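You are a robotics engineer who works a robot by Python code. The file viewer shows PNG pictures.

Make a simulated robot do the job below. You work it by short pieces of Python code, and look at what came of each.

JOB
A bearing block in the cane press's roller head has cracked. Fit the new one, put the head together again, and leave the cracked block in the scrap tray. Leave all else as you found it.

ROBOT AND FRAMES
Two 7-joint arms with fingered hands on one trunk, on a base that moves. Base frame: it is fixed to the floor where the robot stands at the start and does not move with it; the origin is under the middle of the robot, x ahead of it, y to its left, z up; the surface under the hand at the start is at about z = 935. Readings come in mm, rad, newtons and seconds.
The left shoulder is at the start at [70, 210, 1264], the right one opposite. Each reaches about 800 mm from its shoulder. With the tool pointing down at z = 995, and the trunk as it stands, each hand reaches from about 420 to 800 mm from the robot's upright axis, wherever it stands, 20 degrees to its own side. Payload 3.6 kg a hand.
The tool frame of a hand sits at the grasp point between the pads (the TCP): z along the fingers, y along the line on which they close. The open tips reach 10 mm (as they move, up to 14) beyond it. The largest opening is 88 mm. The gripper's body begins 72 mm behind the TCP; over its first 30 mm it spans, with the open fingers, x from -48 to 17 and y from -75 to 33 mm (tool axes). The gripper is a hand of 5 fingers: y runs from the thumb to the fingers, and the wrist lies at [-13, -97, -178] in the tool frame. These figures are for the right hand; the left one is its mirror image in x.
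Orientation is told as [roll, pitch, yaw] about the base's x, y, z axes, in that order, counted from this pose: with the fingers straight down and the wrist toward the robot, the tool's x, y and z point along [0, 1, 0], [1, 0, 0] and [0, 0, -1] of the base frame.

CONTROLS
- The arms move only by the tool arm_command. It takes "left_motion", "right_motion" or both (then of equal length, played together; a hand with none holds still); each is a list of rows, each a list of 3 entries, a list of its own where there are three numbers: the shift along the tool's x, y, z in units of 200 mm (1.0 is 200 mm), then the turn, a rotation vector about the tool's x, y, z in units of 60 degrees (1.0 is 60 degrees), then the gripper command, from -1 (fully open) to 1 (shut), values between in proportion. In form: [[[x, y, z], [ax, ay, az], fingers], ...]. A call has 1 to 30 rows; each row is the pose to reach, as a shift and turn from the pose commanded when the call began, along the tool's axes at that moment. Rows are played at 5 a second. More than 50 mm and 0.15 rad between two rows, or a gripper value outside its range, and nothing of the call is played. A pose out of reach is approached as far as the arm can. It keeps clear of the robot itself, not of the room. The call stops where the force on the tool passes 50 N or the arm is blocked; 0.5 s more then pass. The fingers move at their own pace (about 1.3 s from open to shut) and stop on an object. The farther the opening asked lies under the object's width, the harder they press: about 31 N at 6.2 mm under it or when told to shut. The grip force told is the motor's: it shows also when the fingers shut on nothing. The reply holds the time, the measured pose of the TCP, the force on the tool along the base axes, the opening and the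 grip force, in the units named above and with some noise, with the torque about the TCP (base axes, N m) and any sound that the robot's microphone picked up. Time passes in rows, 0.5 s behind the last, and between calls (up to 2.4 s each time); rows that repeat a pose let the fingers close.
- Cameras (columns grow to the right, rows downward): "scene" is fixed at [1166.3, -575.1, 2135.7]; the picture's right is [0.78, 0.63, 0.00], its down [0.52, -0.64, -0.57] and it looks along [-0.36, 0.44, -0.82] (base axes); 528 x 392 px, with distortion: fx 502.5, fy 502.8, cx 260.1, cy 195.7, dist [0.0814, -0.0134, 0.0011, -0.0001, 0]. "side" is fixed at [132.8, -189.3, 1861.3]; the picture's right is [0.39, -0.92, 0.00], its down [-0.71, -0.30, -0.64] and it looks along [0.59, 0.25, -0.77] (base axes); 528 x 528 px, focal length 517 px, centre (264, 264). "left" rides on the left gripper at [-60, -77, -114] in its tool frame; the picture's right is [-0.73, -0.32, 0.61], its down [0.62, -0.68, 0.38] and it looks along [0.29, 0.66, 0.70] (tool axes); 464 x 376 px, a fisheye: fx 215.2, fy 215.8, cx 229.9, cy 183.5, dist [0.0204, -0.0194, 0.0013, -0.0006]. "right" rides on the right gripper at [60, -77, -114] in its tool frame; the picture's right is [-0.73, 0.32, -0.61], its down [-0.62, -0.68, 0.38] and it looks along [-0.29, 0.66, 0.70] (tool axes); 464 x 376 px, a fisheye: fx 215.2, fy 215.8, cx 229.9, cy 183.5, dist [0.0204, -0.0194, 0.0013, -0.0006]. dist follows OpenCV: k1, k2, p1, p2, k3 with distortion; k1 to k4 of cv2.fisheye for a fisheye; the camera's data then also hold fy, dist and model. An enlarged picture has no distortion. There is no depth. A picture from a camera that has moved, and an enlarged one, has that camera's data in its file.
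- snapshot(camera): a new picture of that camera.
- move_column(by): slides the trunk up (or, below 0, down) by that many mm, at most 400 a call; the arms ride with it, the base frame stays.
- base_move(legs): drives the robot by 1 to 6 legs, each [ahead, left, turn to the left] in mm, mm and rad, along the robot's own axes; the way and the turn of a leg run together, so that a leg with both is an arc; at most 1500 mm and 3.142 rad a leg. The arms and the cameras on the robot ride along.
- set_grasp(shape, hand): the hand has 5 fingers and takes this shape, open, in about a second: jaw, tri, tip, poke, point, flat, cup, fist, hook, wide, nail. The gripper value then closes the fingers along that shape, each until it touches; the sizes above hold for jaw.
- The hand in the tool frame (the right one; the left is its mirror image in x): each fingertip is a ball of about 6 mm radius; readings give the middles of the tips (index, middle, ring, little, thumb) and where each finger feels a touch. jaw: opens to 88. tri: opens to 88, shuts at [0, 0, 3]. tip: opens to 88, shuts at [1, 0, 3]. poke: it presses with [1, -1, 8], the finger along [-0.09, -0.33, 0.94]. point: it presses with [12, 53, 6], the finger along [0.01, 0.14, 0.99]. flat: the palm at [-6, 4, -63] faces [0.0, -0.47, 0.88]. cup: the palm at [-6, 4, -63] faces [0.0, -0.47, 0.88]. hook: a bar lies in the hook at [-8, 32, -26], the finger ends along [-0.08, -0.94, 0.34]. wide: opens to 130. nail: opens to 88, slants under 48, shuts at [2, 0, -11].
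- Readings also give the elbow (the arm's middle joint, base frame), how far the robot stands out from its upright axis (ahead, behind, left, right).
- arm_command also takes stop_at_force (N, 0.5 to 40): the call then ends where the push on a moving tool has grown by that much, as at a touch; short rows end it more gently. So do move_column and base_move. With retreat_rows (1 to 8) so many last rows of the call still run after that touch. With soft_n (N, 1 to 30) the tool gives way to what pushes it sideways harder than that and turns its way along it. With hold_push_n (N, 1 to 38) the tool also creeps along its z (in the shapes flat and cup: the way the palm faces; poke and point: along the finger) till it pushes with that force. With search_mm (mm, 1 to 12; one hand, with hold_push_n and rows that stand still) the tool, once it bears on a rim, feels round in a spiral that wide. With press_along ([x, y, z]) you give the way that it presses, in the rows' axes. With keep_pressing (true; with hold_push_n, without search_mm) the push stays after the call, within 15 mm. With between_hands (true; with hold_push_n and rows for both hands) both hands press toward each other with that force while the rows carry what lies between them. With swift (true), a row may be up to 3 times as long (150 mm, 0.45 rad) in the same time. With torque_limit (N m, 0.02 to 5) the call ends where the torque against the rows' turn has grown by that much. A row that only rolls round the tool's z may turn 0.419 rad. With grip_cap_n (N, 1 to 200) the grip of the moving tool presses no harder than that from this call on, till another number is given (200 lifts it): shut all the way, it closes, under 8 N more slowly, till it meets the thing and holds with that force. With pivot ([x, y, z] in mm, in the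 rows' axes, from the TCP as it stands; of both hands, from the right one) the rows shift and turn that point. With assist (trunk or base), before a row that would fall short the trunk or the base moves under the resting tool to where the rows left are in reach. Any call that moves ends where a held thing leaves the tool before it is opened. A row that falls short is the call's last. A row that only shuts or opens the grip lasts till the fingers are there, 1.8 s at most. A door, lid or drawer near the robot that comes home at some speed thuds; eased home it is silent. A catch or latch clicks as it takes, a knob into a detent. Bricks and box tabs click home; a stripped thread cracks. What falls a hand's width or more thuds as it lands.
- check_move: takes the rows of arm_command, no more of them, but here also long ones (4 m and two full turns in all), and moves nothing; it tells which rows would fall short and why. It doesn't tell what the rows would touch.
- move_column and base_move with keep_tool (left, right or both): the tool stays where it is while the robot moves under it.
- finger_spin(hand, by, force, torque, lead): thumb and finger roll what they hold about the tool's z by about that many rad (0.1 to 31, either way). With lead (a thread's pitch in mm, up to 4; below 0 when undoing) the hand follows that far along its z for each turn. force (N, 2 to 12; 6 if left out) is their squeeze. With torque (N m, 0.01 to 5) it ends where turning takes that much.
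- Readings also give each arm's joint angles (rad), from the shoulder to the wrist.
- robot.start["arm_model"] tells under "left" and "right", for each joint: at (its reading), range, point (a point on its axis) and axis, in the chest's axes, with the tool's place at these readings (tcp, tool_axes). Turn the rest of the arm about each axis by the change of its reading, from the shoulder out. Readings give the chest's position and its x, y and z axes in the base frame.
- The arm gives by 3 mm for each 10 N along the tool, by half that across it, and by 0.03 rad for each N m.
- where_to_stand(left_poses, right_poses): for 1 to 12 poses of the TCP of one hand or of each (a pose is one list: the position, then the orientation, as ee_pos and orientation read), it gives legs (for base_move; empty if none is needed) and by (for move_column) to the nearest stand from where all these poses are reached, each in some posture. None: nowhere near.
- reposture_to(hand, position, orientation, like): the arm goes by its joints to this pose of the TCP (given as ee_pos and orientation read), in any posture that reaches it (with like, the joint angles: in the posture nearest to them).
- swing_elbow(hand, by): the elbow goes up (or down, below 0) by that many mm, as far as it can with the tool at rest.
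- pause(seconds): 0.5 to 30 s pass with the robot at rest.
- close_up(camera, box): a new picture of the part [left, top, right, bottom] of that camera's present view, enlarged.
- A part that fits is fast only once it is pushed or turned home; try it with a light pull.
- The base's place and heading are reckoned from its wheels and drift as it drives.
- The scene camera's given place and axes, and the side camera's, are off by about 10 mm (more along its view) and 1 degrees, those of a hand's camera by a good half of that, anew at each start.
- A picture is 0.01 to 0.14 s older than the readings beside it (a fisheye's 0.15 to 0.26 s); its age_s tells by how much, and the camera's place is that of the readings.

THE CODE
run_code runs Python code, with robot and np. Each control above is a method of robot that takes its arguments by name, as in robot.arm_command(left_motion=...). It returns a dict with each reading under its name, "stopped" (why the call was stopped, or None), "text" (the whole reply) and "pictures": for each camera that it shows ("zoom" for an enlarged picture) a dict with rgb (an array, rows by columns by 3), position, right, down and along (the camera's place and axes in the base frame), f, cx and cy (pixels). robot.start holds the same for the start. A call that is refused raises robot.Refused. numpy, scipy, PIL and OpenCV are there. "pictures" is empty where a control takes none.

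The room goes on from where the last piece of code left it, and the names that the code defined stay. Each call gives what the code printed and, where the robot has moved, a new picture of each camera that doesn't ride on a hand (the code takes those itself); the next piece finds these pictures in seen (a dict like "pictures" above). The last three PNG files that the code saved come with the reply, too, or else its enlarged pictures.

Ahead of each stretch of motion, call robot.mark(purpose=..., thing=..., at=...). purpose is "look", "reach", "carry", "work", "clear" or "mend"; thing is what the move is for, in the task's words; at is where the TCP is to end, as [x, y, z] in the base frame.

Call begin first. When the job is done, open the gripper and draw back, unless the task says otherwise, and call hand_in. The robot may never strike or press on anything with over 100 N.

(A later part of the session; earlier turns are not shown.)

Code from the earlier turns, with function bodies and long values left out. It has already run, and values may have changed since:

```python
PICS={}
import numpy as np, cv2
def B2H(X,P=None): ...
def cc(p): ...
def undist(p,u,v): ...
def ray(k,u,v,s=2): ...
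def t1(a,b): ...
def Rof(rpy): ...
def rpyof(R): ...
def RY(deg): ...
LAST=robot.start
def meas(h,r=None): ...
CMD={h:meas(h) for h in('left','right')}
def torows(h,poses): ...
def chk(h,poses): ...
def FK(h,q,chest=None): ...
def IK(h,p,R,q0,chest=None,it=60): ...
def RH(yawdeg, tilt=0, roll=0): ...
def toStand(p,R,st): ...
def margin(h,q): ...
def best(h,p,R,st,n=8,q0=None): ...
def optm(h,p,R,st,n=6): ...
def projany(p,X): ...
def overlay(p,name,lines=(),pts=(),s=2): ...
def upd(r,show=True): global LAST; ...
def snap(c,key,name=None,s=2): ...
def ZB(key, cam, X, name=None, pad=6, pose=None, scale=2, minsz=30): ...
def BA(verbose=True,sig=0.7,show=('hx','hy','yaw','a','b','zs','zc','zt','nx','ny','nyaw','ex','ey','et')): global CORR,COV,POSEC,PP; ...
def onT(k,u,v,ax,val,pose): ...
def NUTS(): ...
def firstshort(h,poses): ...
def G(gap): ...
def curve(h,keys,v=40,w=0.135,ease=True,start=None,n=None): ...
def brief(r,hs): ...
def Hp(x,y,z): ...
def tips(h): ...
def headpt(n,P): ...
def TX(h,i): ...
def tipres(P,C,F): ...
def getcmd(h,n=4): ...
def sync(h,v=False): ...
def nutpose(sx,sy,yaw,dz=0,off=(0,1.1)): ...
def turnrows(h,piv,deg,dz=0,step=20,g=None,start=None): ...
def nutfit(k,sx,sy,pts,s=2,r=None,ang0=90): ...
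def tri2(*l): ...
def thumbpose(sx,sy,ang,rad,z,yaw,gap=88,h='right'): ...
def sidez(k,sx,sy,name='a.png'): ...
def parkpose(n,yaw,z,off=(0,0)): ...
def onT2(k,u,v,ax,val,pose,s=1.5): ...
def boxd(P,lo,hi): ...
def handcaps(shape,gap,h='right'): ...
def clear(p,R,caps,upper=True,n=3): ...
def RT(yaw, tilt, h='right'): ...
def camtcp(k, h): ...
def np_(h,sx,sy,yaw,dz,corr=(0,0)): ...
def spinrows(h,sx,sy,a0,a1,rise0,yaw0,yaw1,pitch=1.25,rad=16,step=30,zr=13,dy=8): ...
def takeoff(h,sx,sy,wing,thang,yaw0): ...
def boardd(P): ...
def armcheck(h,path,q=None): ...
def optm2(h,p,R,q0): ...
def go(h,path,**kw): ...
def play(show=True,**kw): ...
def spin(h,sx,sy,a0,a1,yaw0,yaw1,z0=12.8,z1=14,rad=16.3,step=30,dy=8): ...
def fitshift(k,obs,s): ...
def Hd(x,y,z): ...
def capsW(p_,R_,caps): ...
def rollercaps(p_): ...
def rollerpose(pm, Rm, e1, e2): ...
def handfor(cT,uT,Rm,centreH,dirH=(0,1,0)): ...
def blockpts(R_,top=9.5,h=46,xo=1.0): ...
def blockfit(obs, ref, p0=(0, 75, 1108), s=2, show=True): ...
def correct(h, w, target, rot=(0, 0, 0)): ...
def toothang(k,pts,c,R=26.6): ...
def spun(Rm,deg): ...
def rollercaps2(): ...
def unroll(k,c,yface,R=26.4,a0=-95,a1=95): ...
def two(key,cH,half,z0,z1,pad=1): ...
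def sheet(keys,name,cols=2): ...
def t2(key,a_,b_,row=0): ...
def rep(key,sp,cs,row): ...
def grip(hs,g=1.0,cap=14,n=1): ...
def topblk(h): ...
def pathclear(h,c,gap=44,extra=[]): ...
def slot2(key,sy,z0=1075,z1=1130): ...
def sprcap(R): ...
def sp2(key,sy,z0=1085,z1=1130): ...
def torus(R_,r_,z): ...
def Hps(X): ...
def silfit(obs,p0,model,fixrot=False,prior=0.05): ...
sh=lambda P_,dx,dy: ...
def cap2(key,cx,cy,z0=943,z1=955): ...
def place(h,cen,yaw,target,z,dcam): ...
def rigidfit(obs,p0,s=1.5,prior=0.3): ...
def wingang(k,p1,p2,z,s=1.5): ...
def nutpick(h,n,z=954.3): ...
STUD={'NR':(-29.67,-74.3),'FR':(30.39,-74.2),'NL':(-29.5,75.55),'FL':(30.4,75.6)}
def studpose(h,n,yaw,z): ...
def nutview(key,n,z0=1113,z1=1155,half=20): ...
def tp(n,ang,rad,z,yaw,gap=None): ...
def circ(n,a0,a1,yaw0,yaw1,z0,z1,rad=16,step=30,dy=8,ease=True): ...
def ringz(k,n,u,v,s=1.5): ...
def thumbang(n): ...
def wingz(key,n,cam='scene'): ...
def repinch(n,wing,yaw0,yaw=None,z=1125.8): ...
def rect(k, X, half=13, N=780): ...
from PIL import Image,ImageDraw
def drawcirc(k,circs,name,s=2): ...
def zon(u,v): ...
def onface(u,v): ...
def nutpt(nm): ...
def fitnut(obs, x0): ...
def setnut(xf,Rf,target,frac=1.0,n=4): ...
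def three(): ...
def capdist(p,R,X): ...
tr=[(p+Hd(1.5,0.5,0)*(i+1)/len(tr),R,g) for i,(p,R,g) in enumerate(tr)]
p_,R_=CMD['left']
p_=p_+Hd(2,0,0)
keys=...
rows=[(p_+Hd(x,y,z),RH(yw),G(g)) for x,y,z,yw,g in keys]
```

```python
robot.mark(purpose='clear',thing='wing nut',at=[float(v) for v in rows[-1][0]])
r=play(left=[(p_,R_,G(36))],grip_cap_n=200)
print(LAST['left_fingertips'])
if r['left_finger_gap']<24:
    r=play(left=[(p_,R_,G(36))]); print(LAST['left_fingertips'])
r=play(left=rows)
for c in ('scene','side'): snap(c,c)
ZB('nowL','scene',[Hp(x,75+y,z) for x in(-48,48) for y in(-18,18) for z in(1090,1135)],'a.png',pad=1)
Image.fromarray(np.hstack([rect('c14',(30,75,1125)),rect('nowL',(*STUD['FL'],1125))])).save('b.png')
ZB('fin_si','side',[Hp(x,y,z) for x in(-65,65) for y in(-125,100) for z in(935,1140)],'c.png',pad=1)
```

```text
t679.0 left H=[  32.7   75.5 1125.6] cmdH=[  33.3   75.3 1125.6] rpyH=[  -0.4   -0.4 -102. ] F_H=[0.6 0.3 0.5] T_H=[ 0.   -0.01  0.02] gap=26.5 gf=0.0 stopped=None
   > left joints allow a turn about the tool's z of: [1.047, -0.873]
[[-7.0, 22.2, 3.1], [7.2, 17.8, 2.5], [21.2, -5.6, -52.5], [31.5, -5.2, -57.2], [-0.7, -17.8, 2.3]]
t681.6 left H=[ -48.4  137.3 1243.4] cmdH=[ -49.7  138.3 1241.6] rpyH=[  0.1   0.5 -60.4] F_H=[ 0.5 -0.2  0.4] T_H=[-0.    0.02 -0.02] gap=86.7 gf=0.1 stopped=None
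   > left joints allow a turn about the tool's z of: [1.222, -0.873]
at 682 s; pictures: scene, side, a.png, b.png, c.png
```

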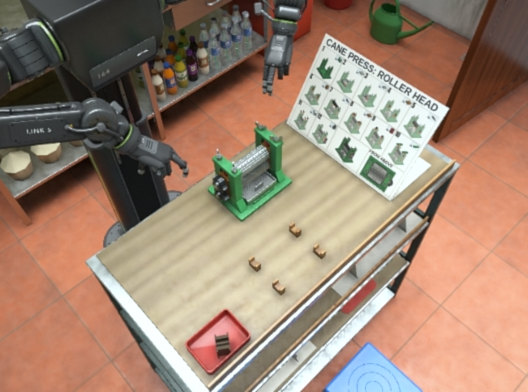

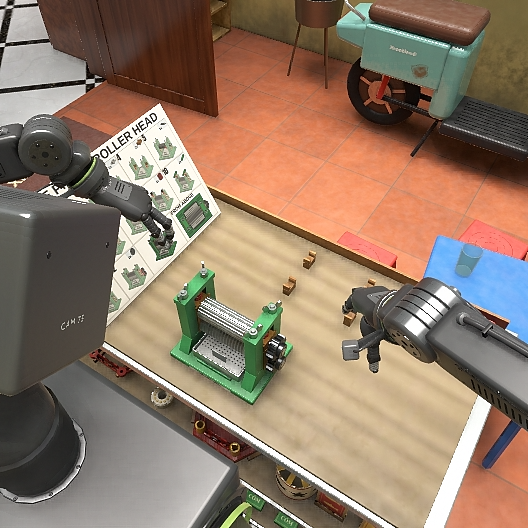

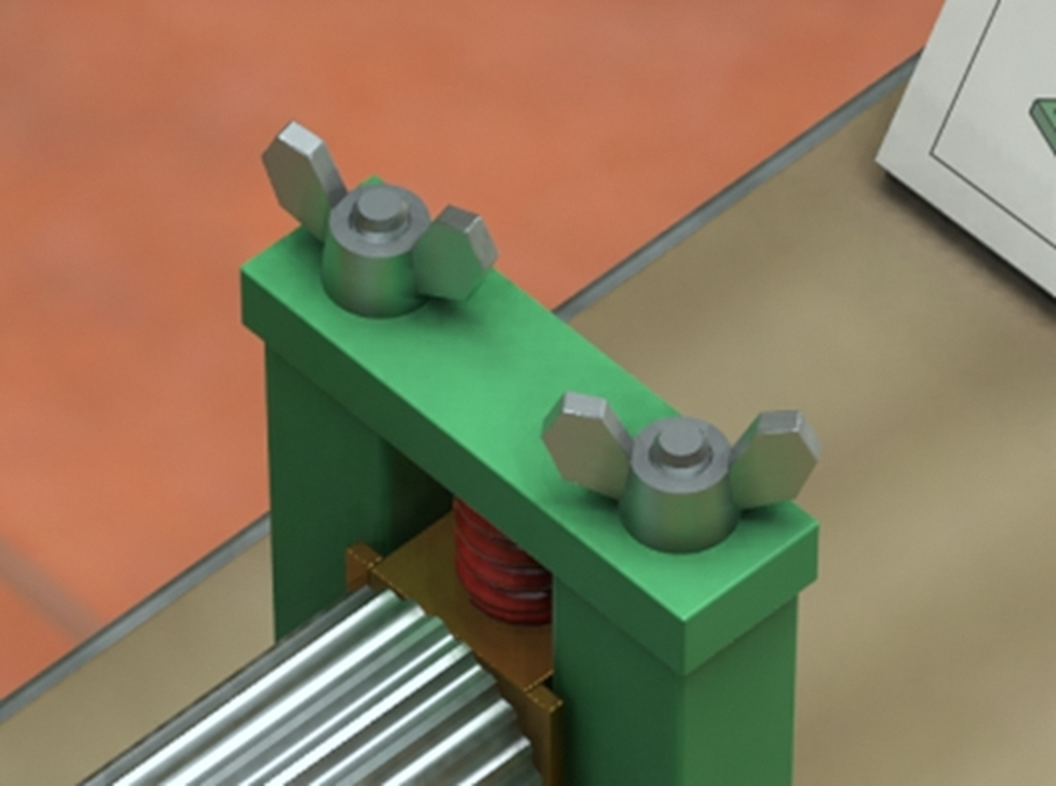

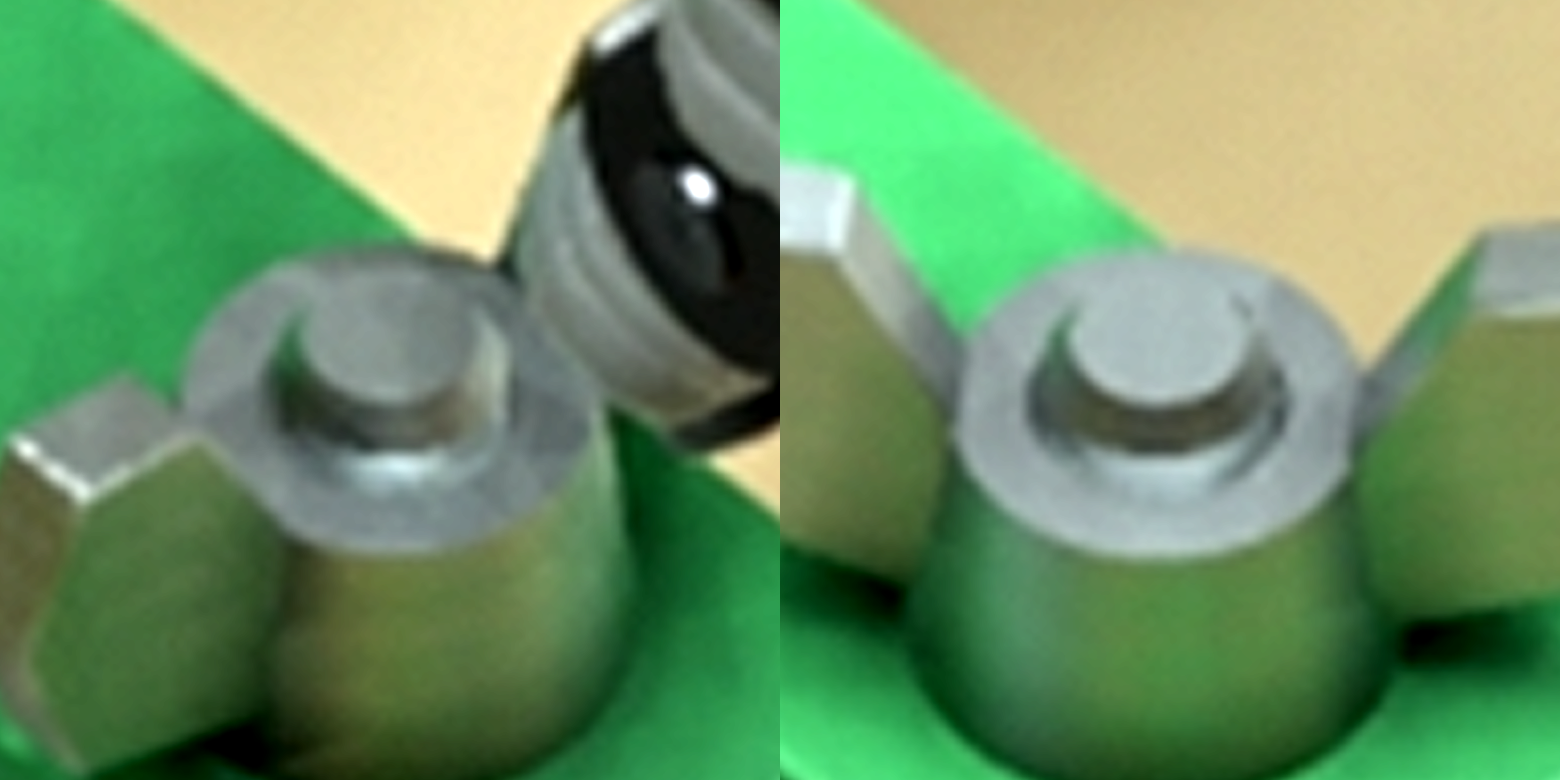

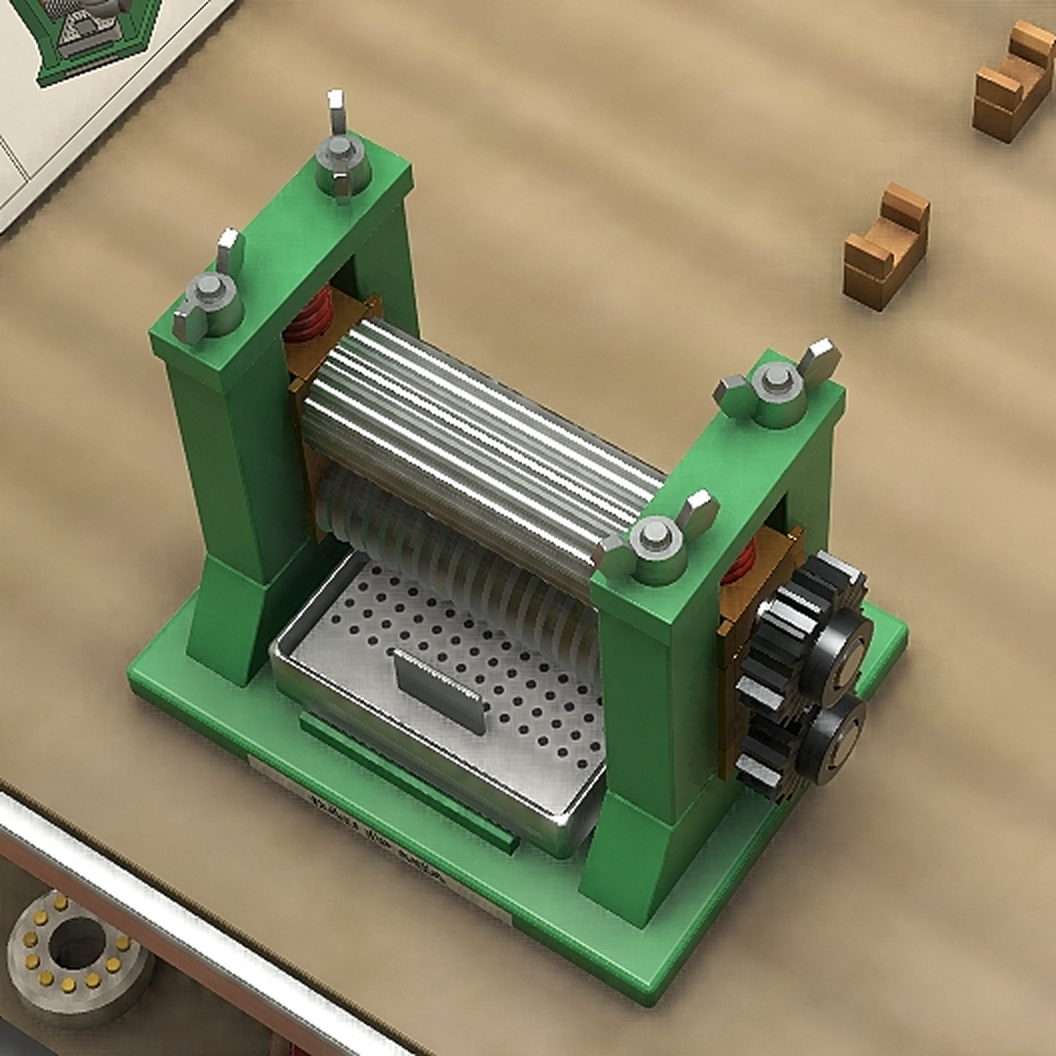

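```python
st=robot.start['pictures']
A_=np.hstack([st['scene']['rgb'],PICS['scene']['rgb']]); B_=np.hstack([st['side']['rgb'],PICS['side']['rgb']])
Image.fromarray(np.vstack([A_,B_])).resize((1584,1380),Image.BICUBIC).save('a.png')
ZB('fin_g','scene',[Hp(x,y,z) for x in(-60,60) for y in(-125,90) for z in(935,1140)],'b.png',pad=1)
z_=robot.close_up(camera='scene',box=[175,300,265,380])['pictures']['zoom']['rgb']
Image.fromarray(z_).resize((z_.shape[1]*3//2,z_.shape[0]*3//2),Image.BICUBIC).save('c.png')
print(LAST['left_finger_gap'],LAST['right_finger_gap'])
```

```text
86.7 83.6
at 682 s; pictures: a.png, b.png, c.png
```

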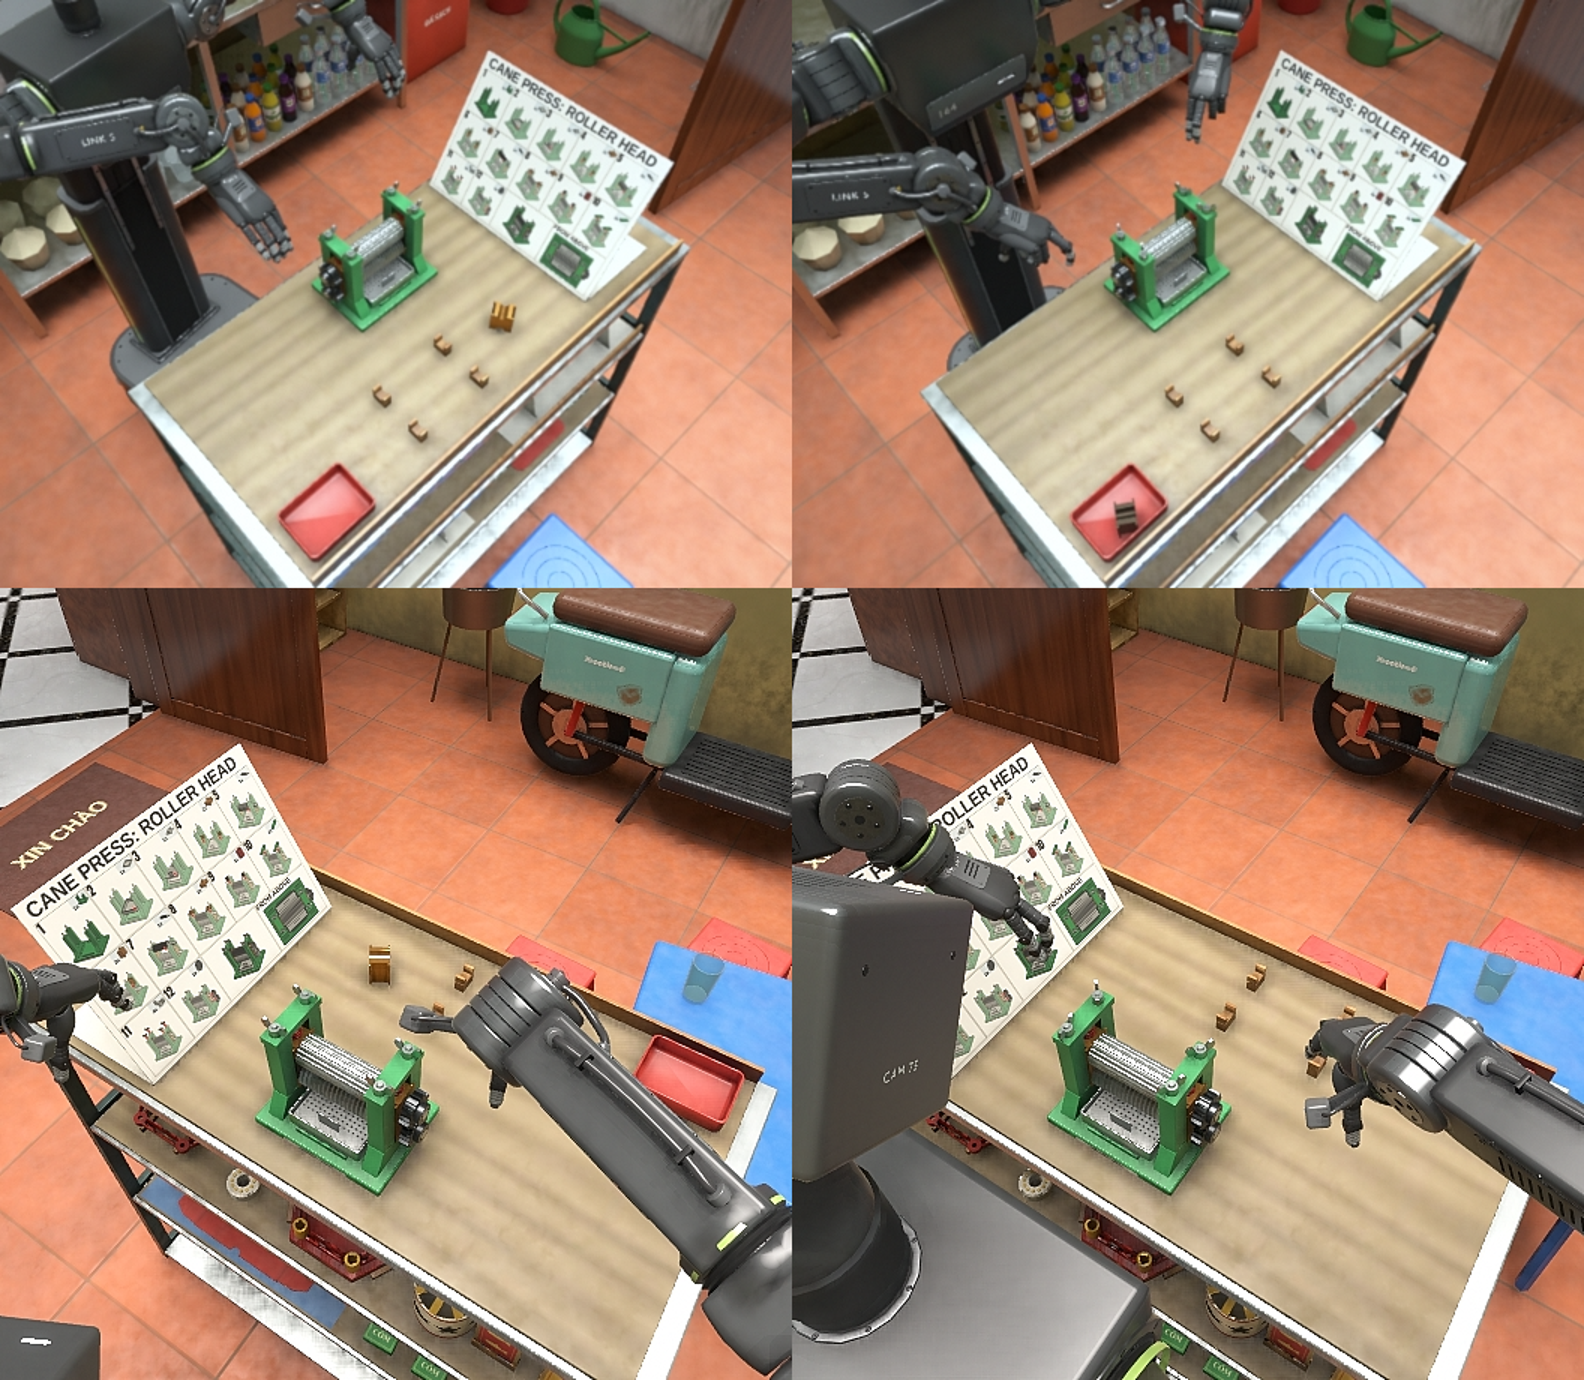

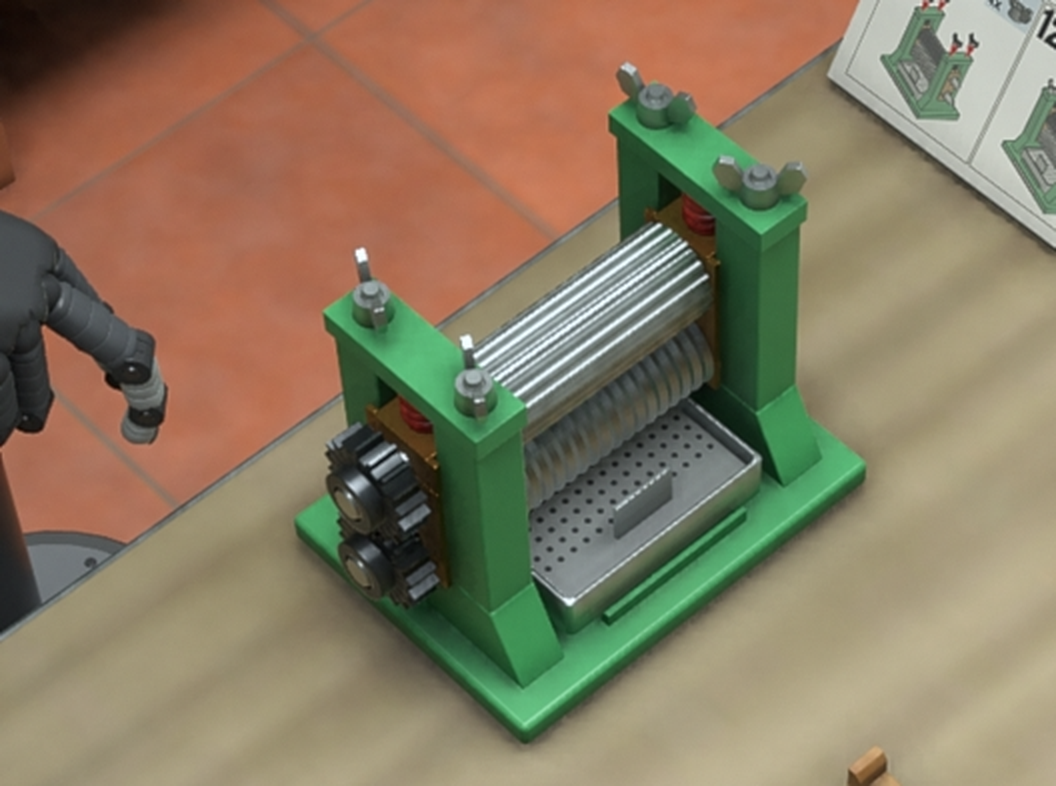

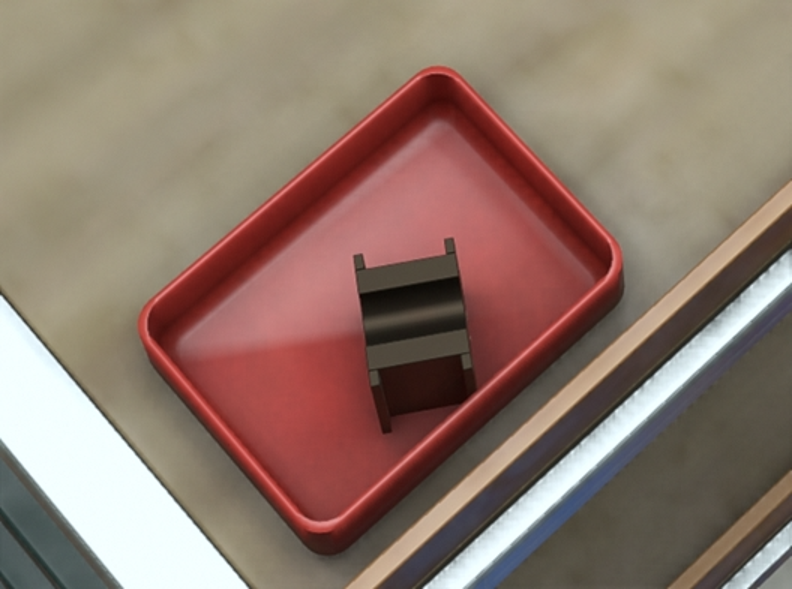

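Request:
hand_in()

```text
Handed in.
```

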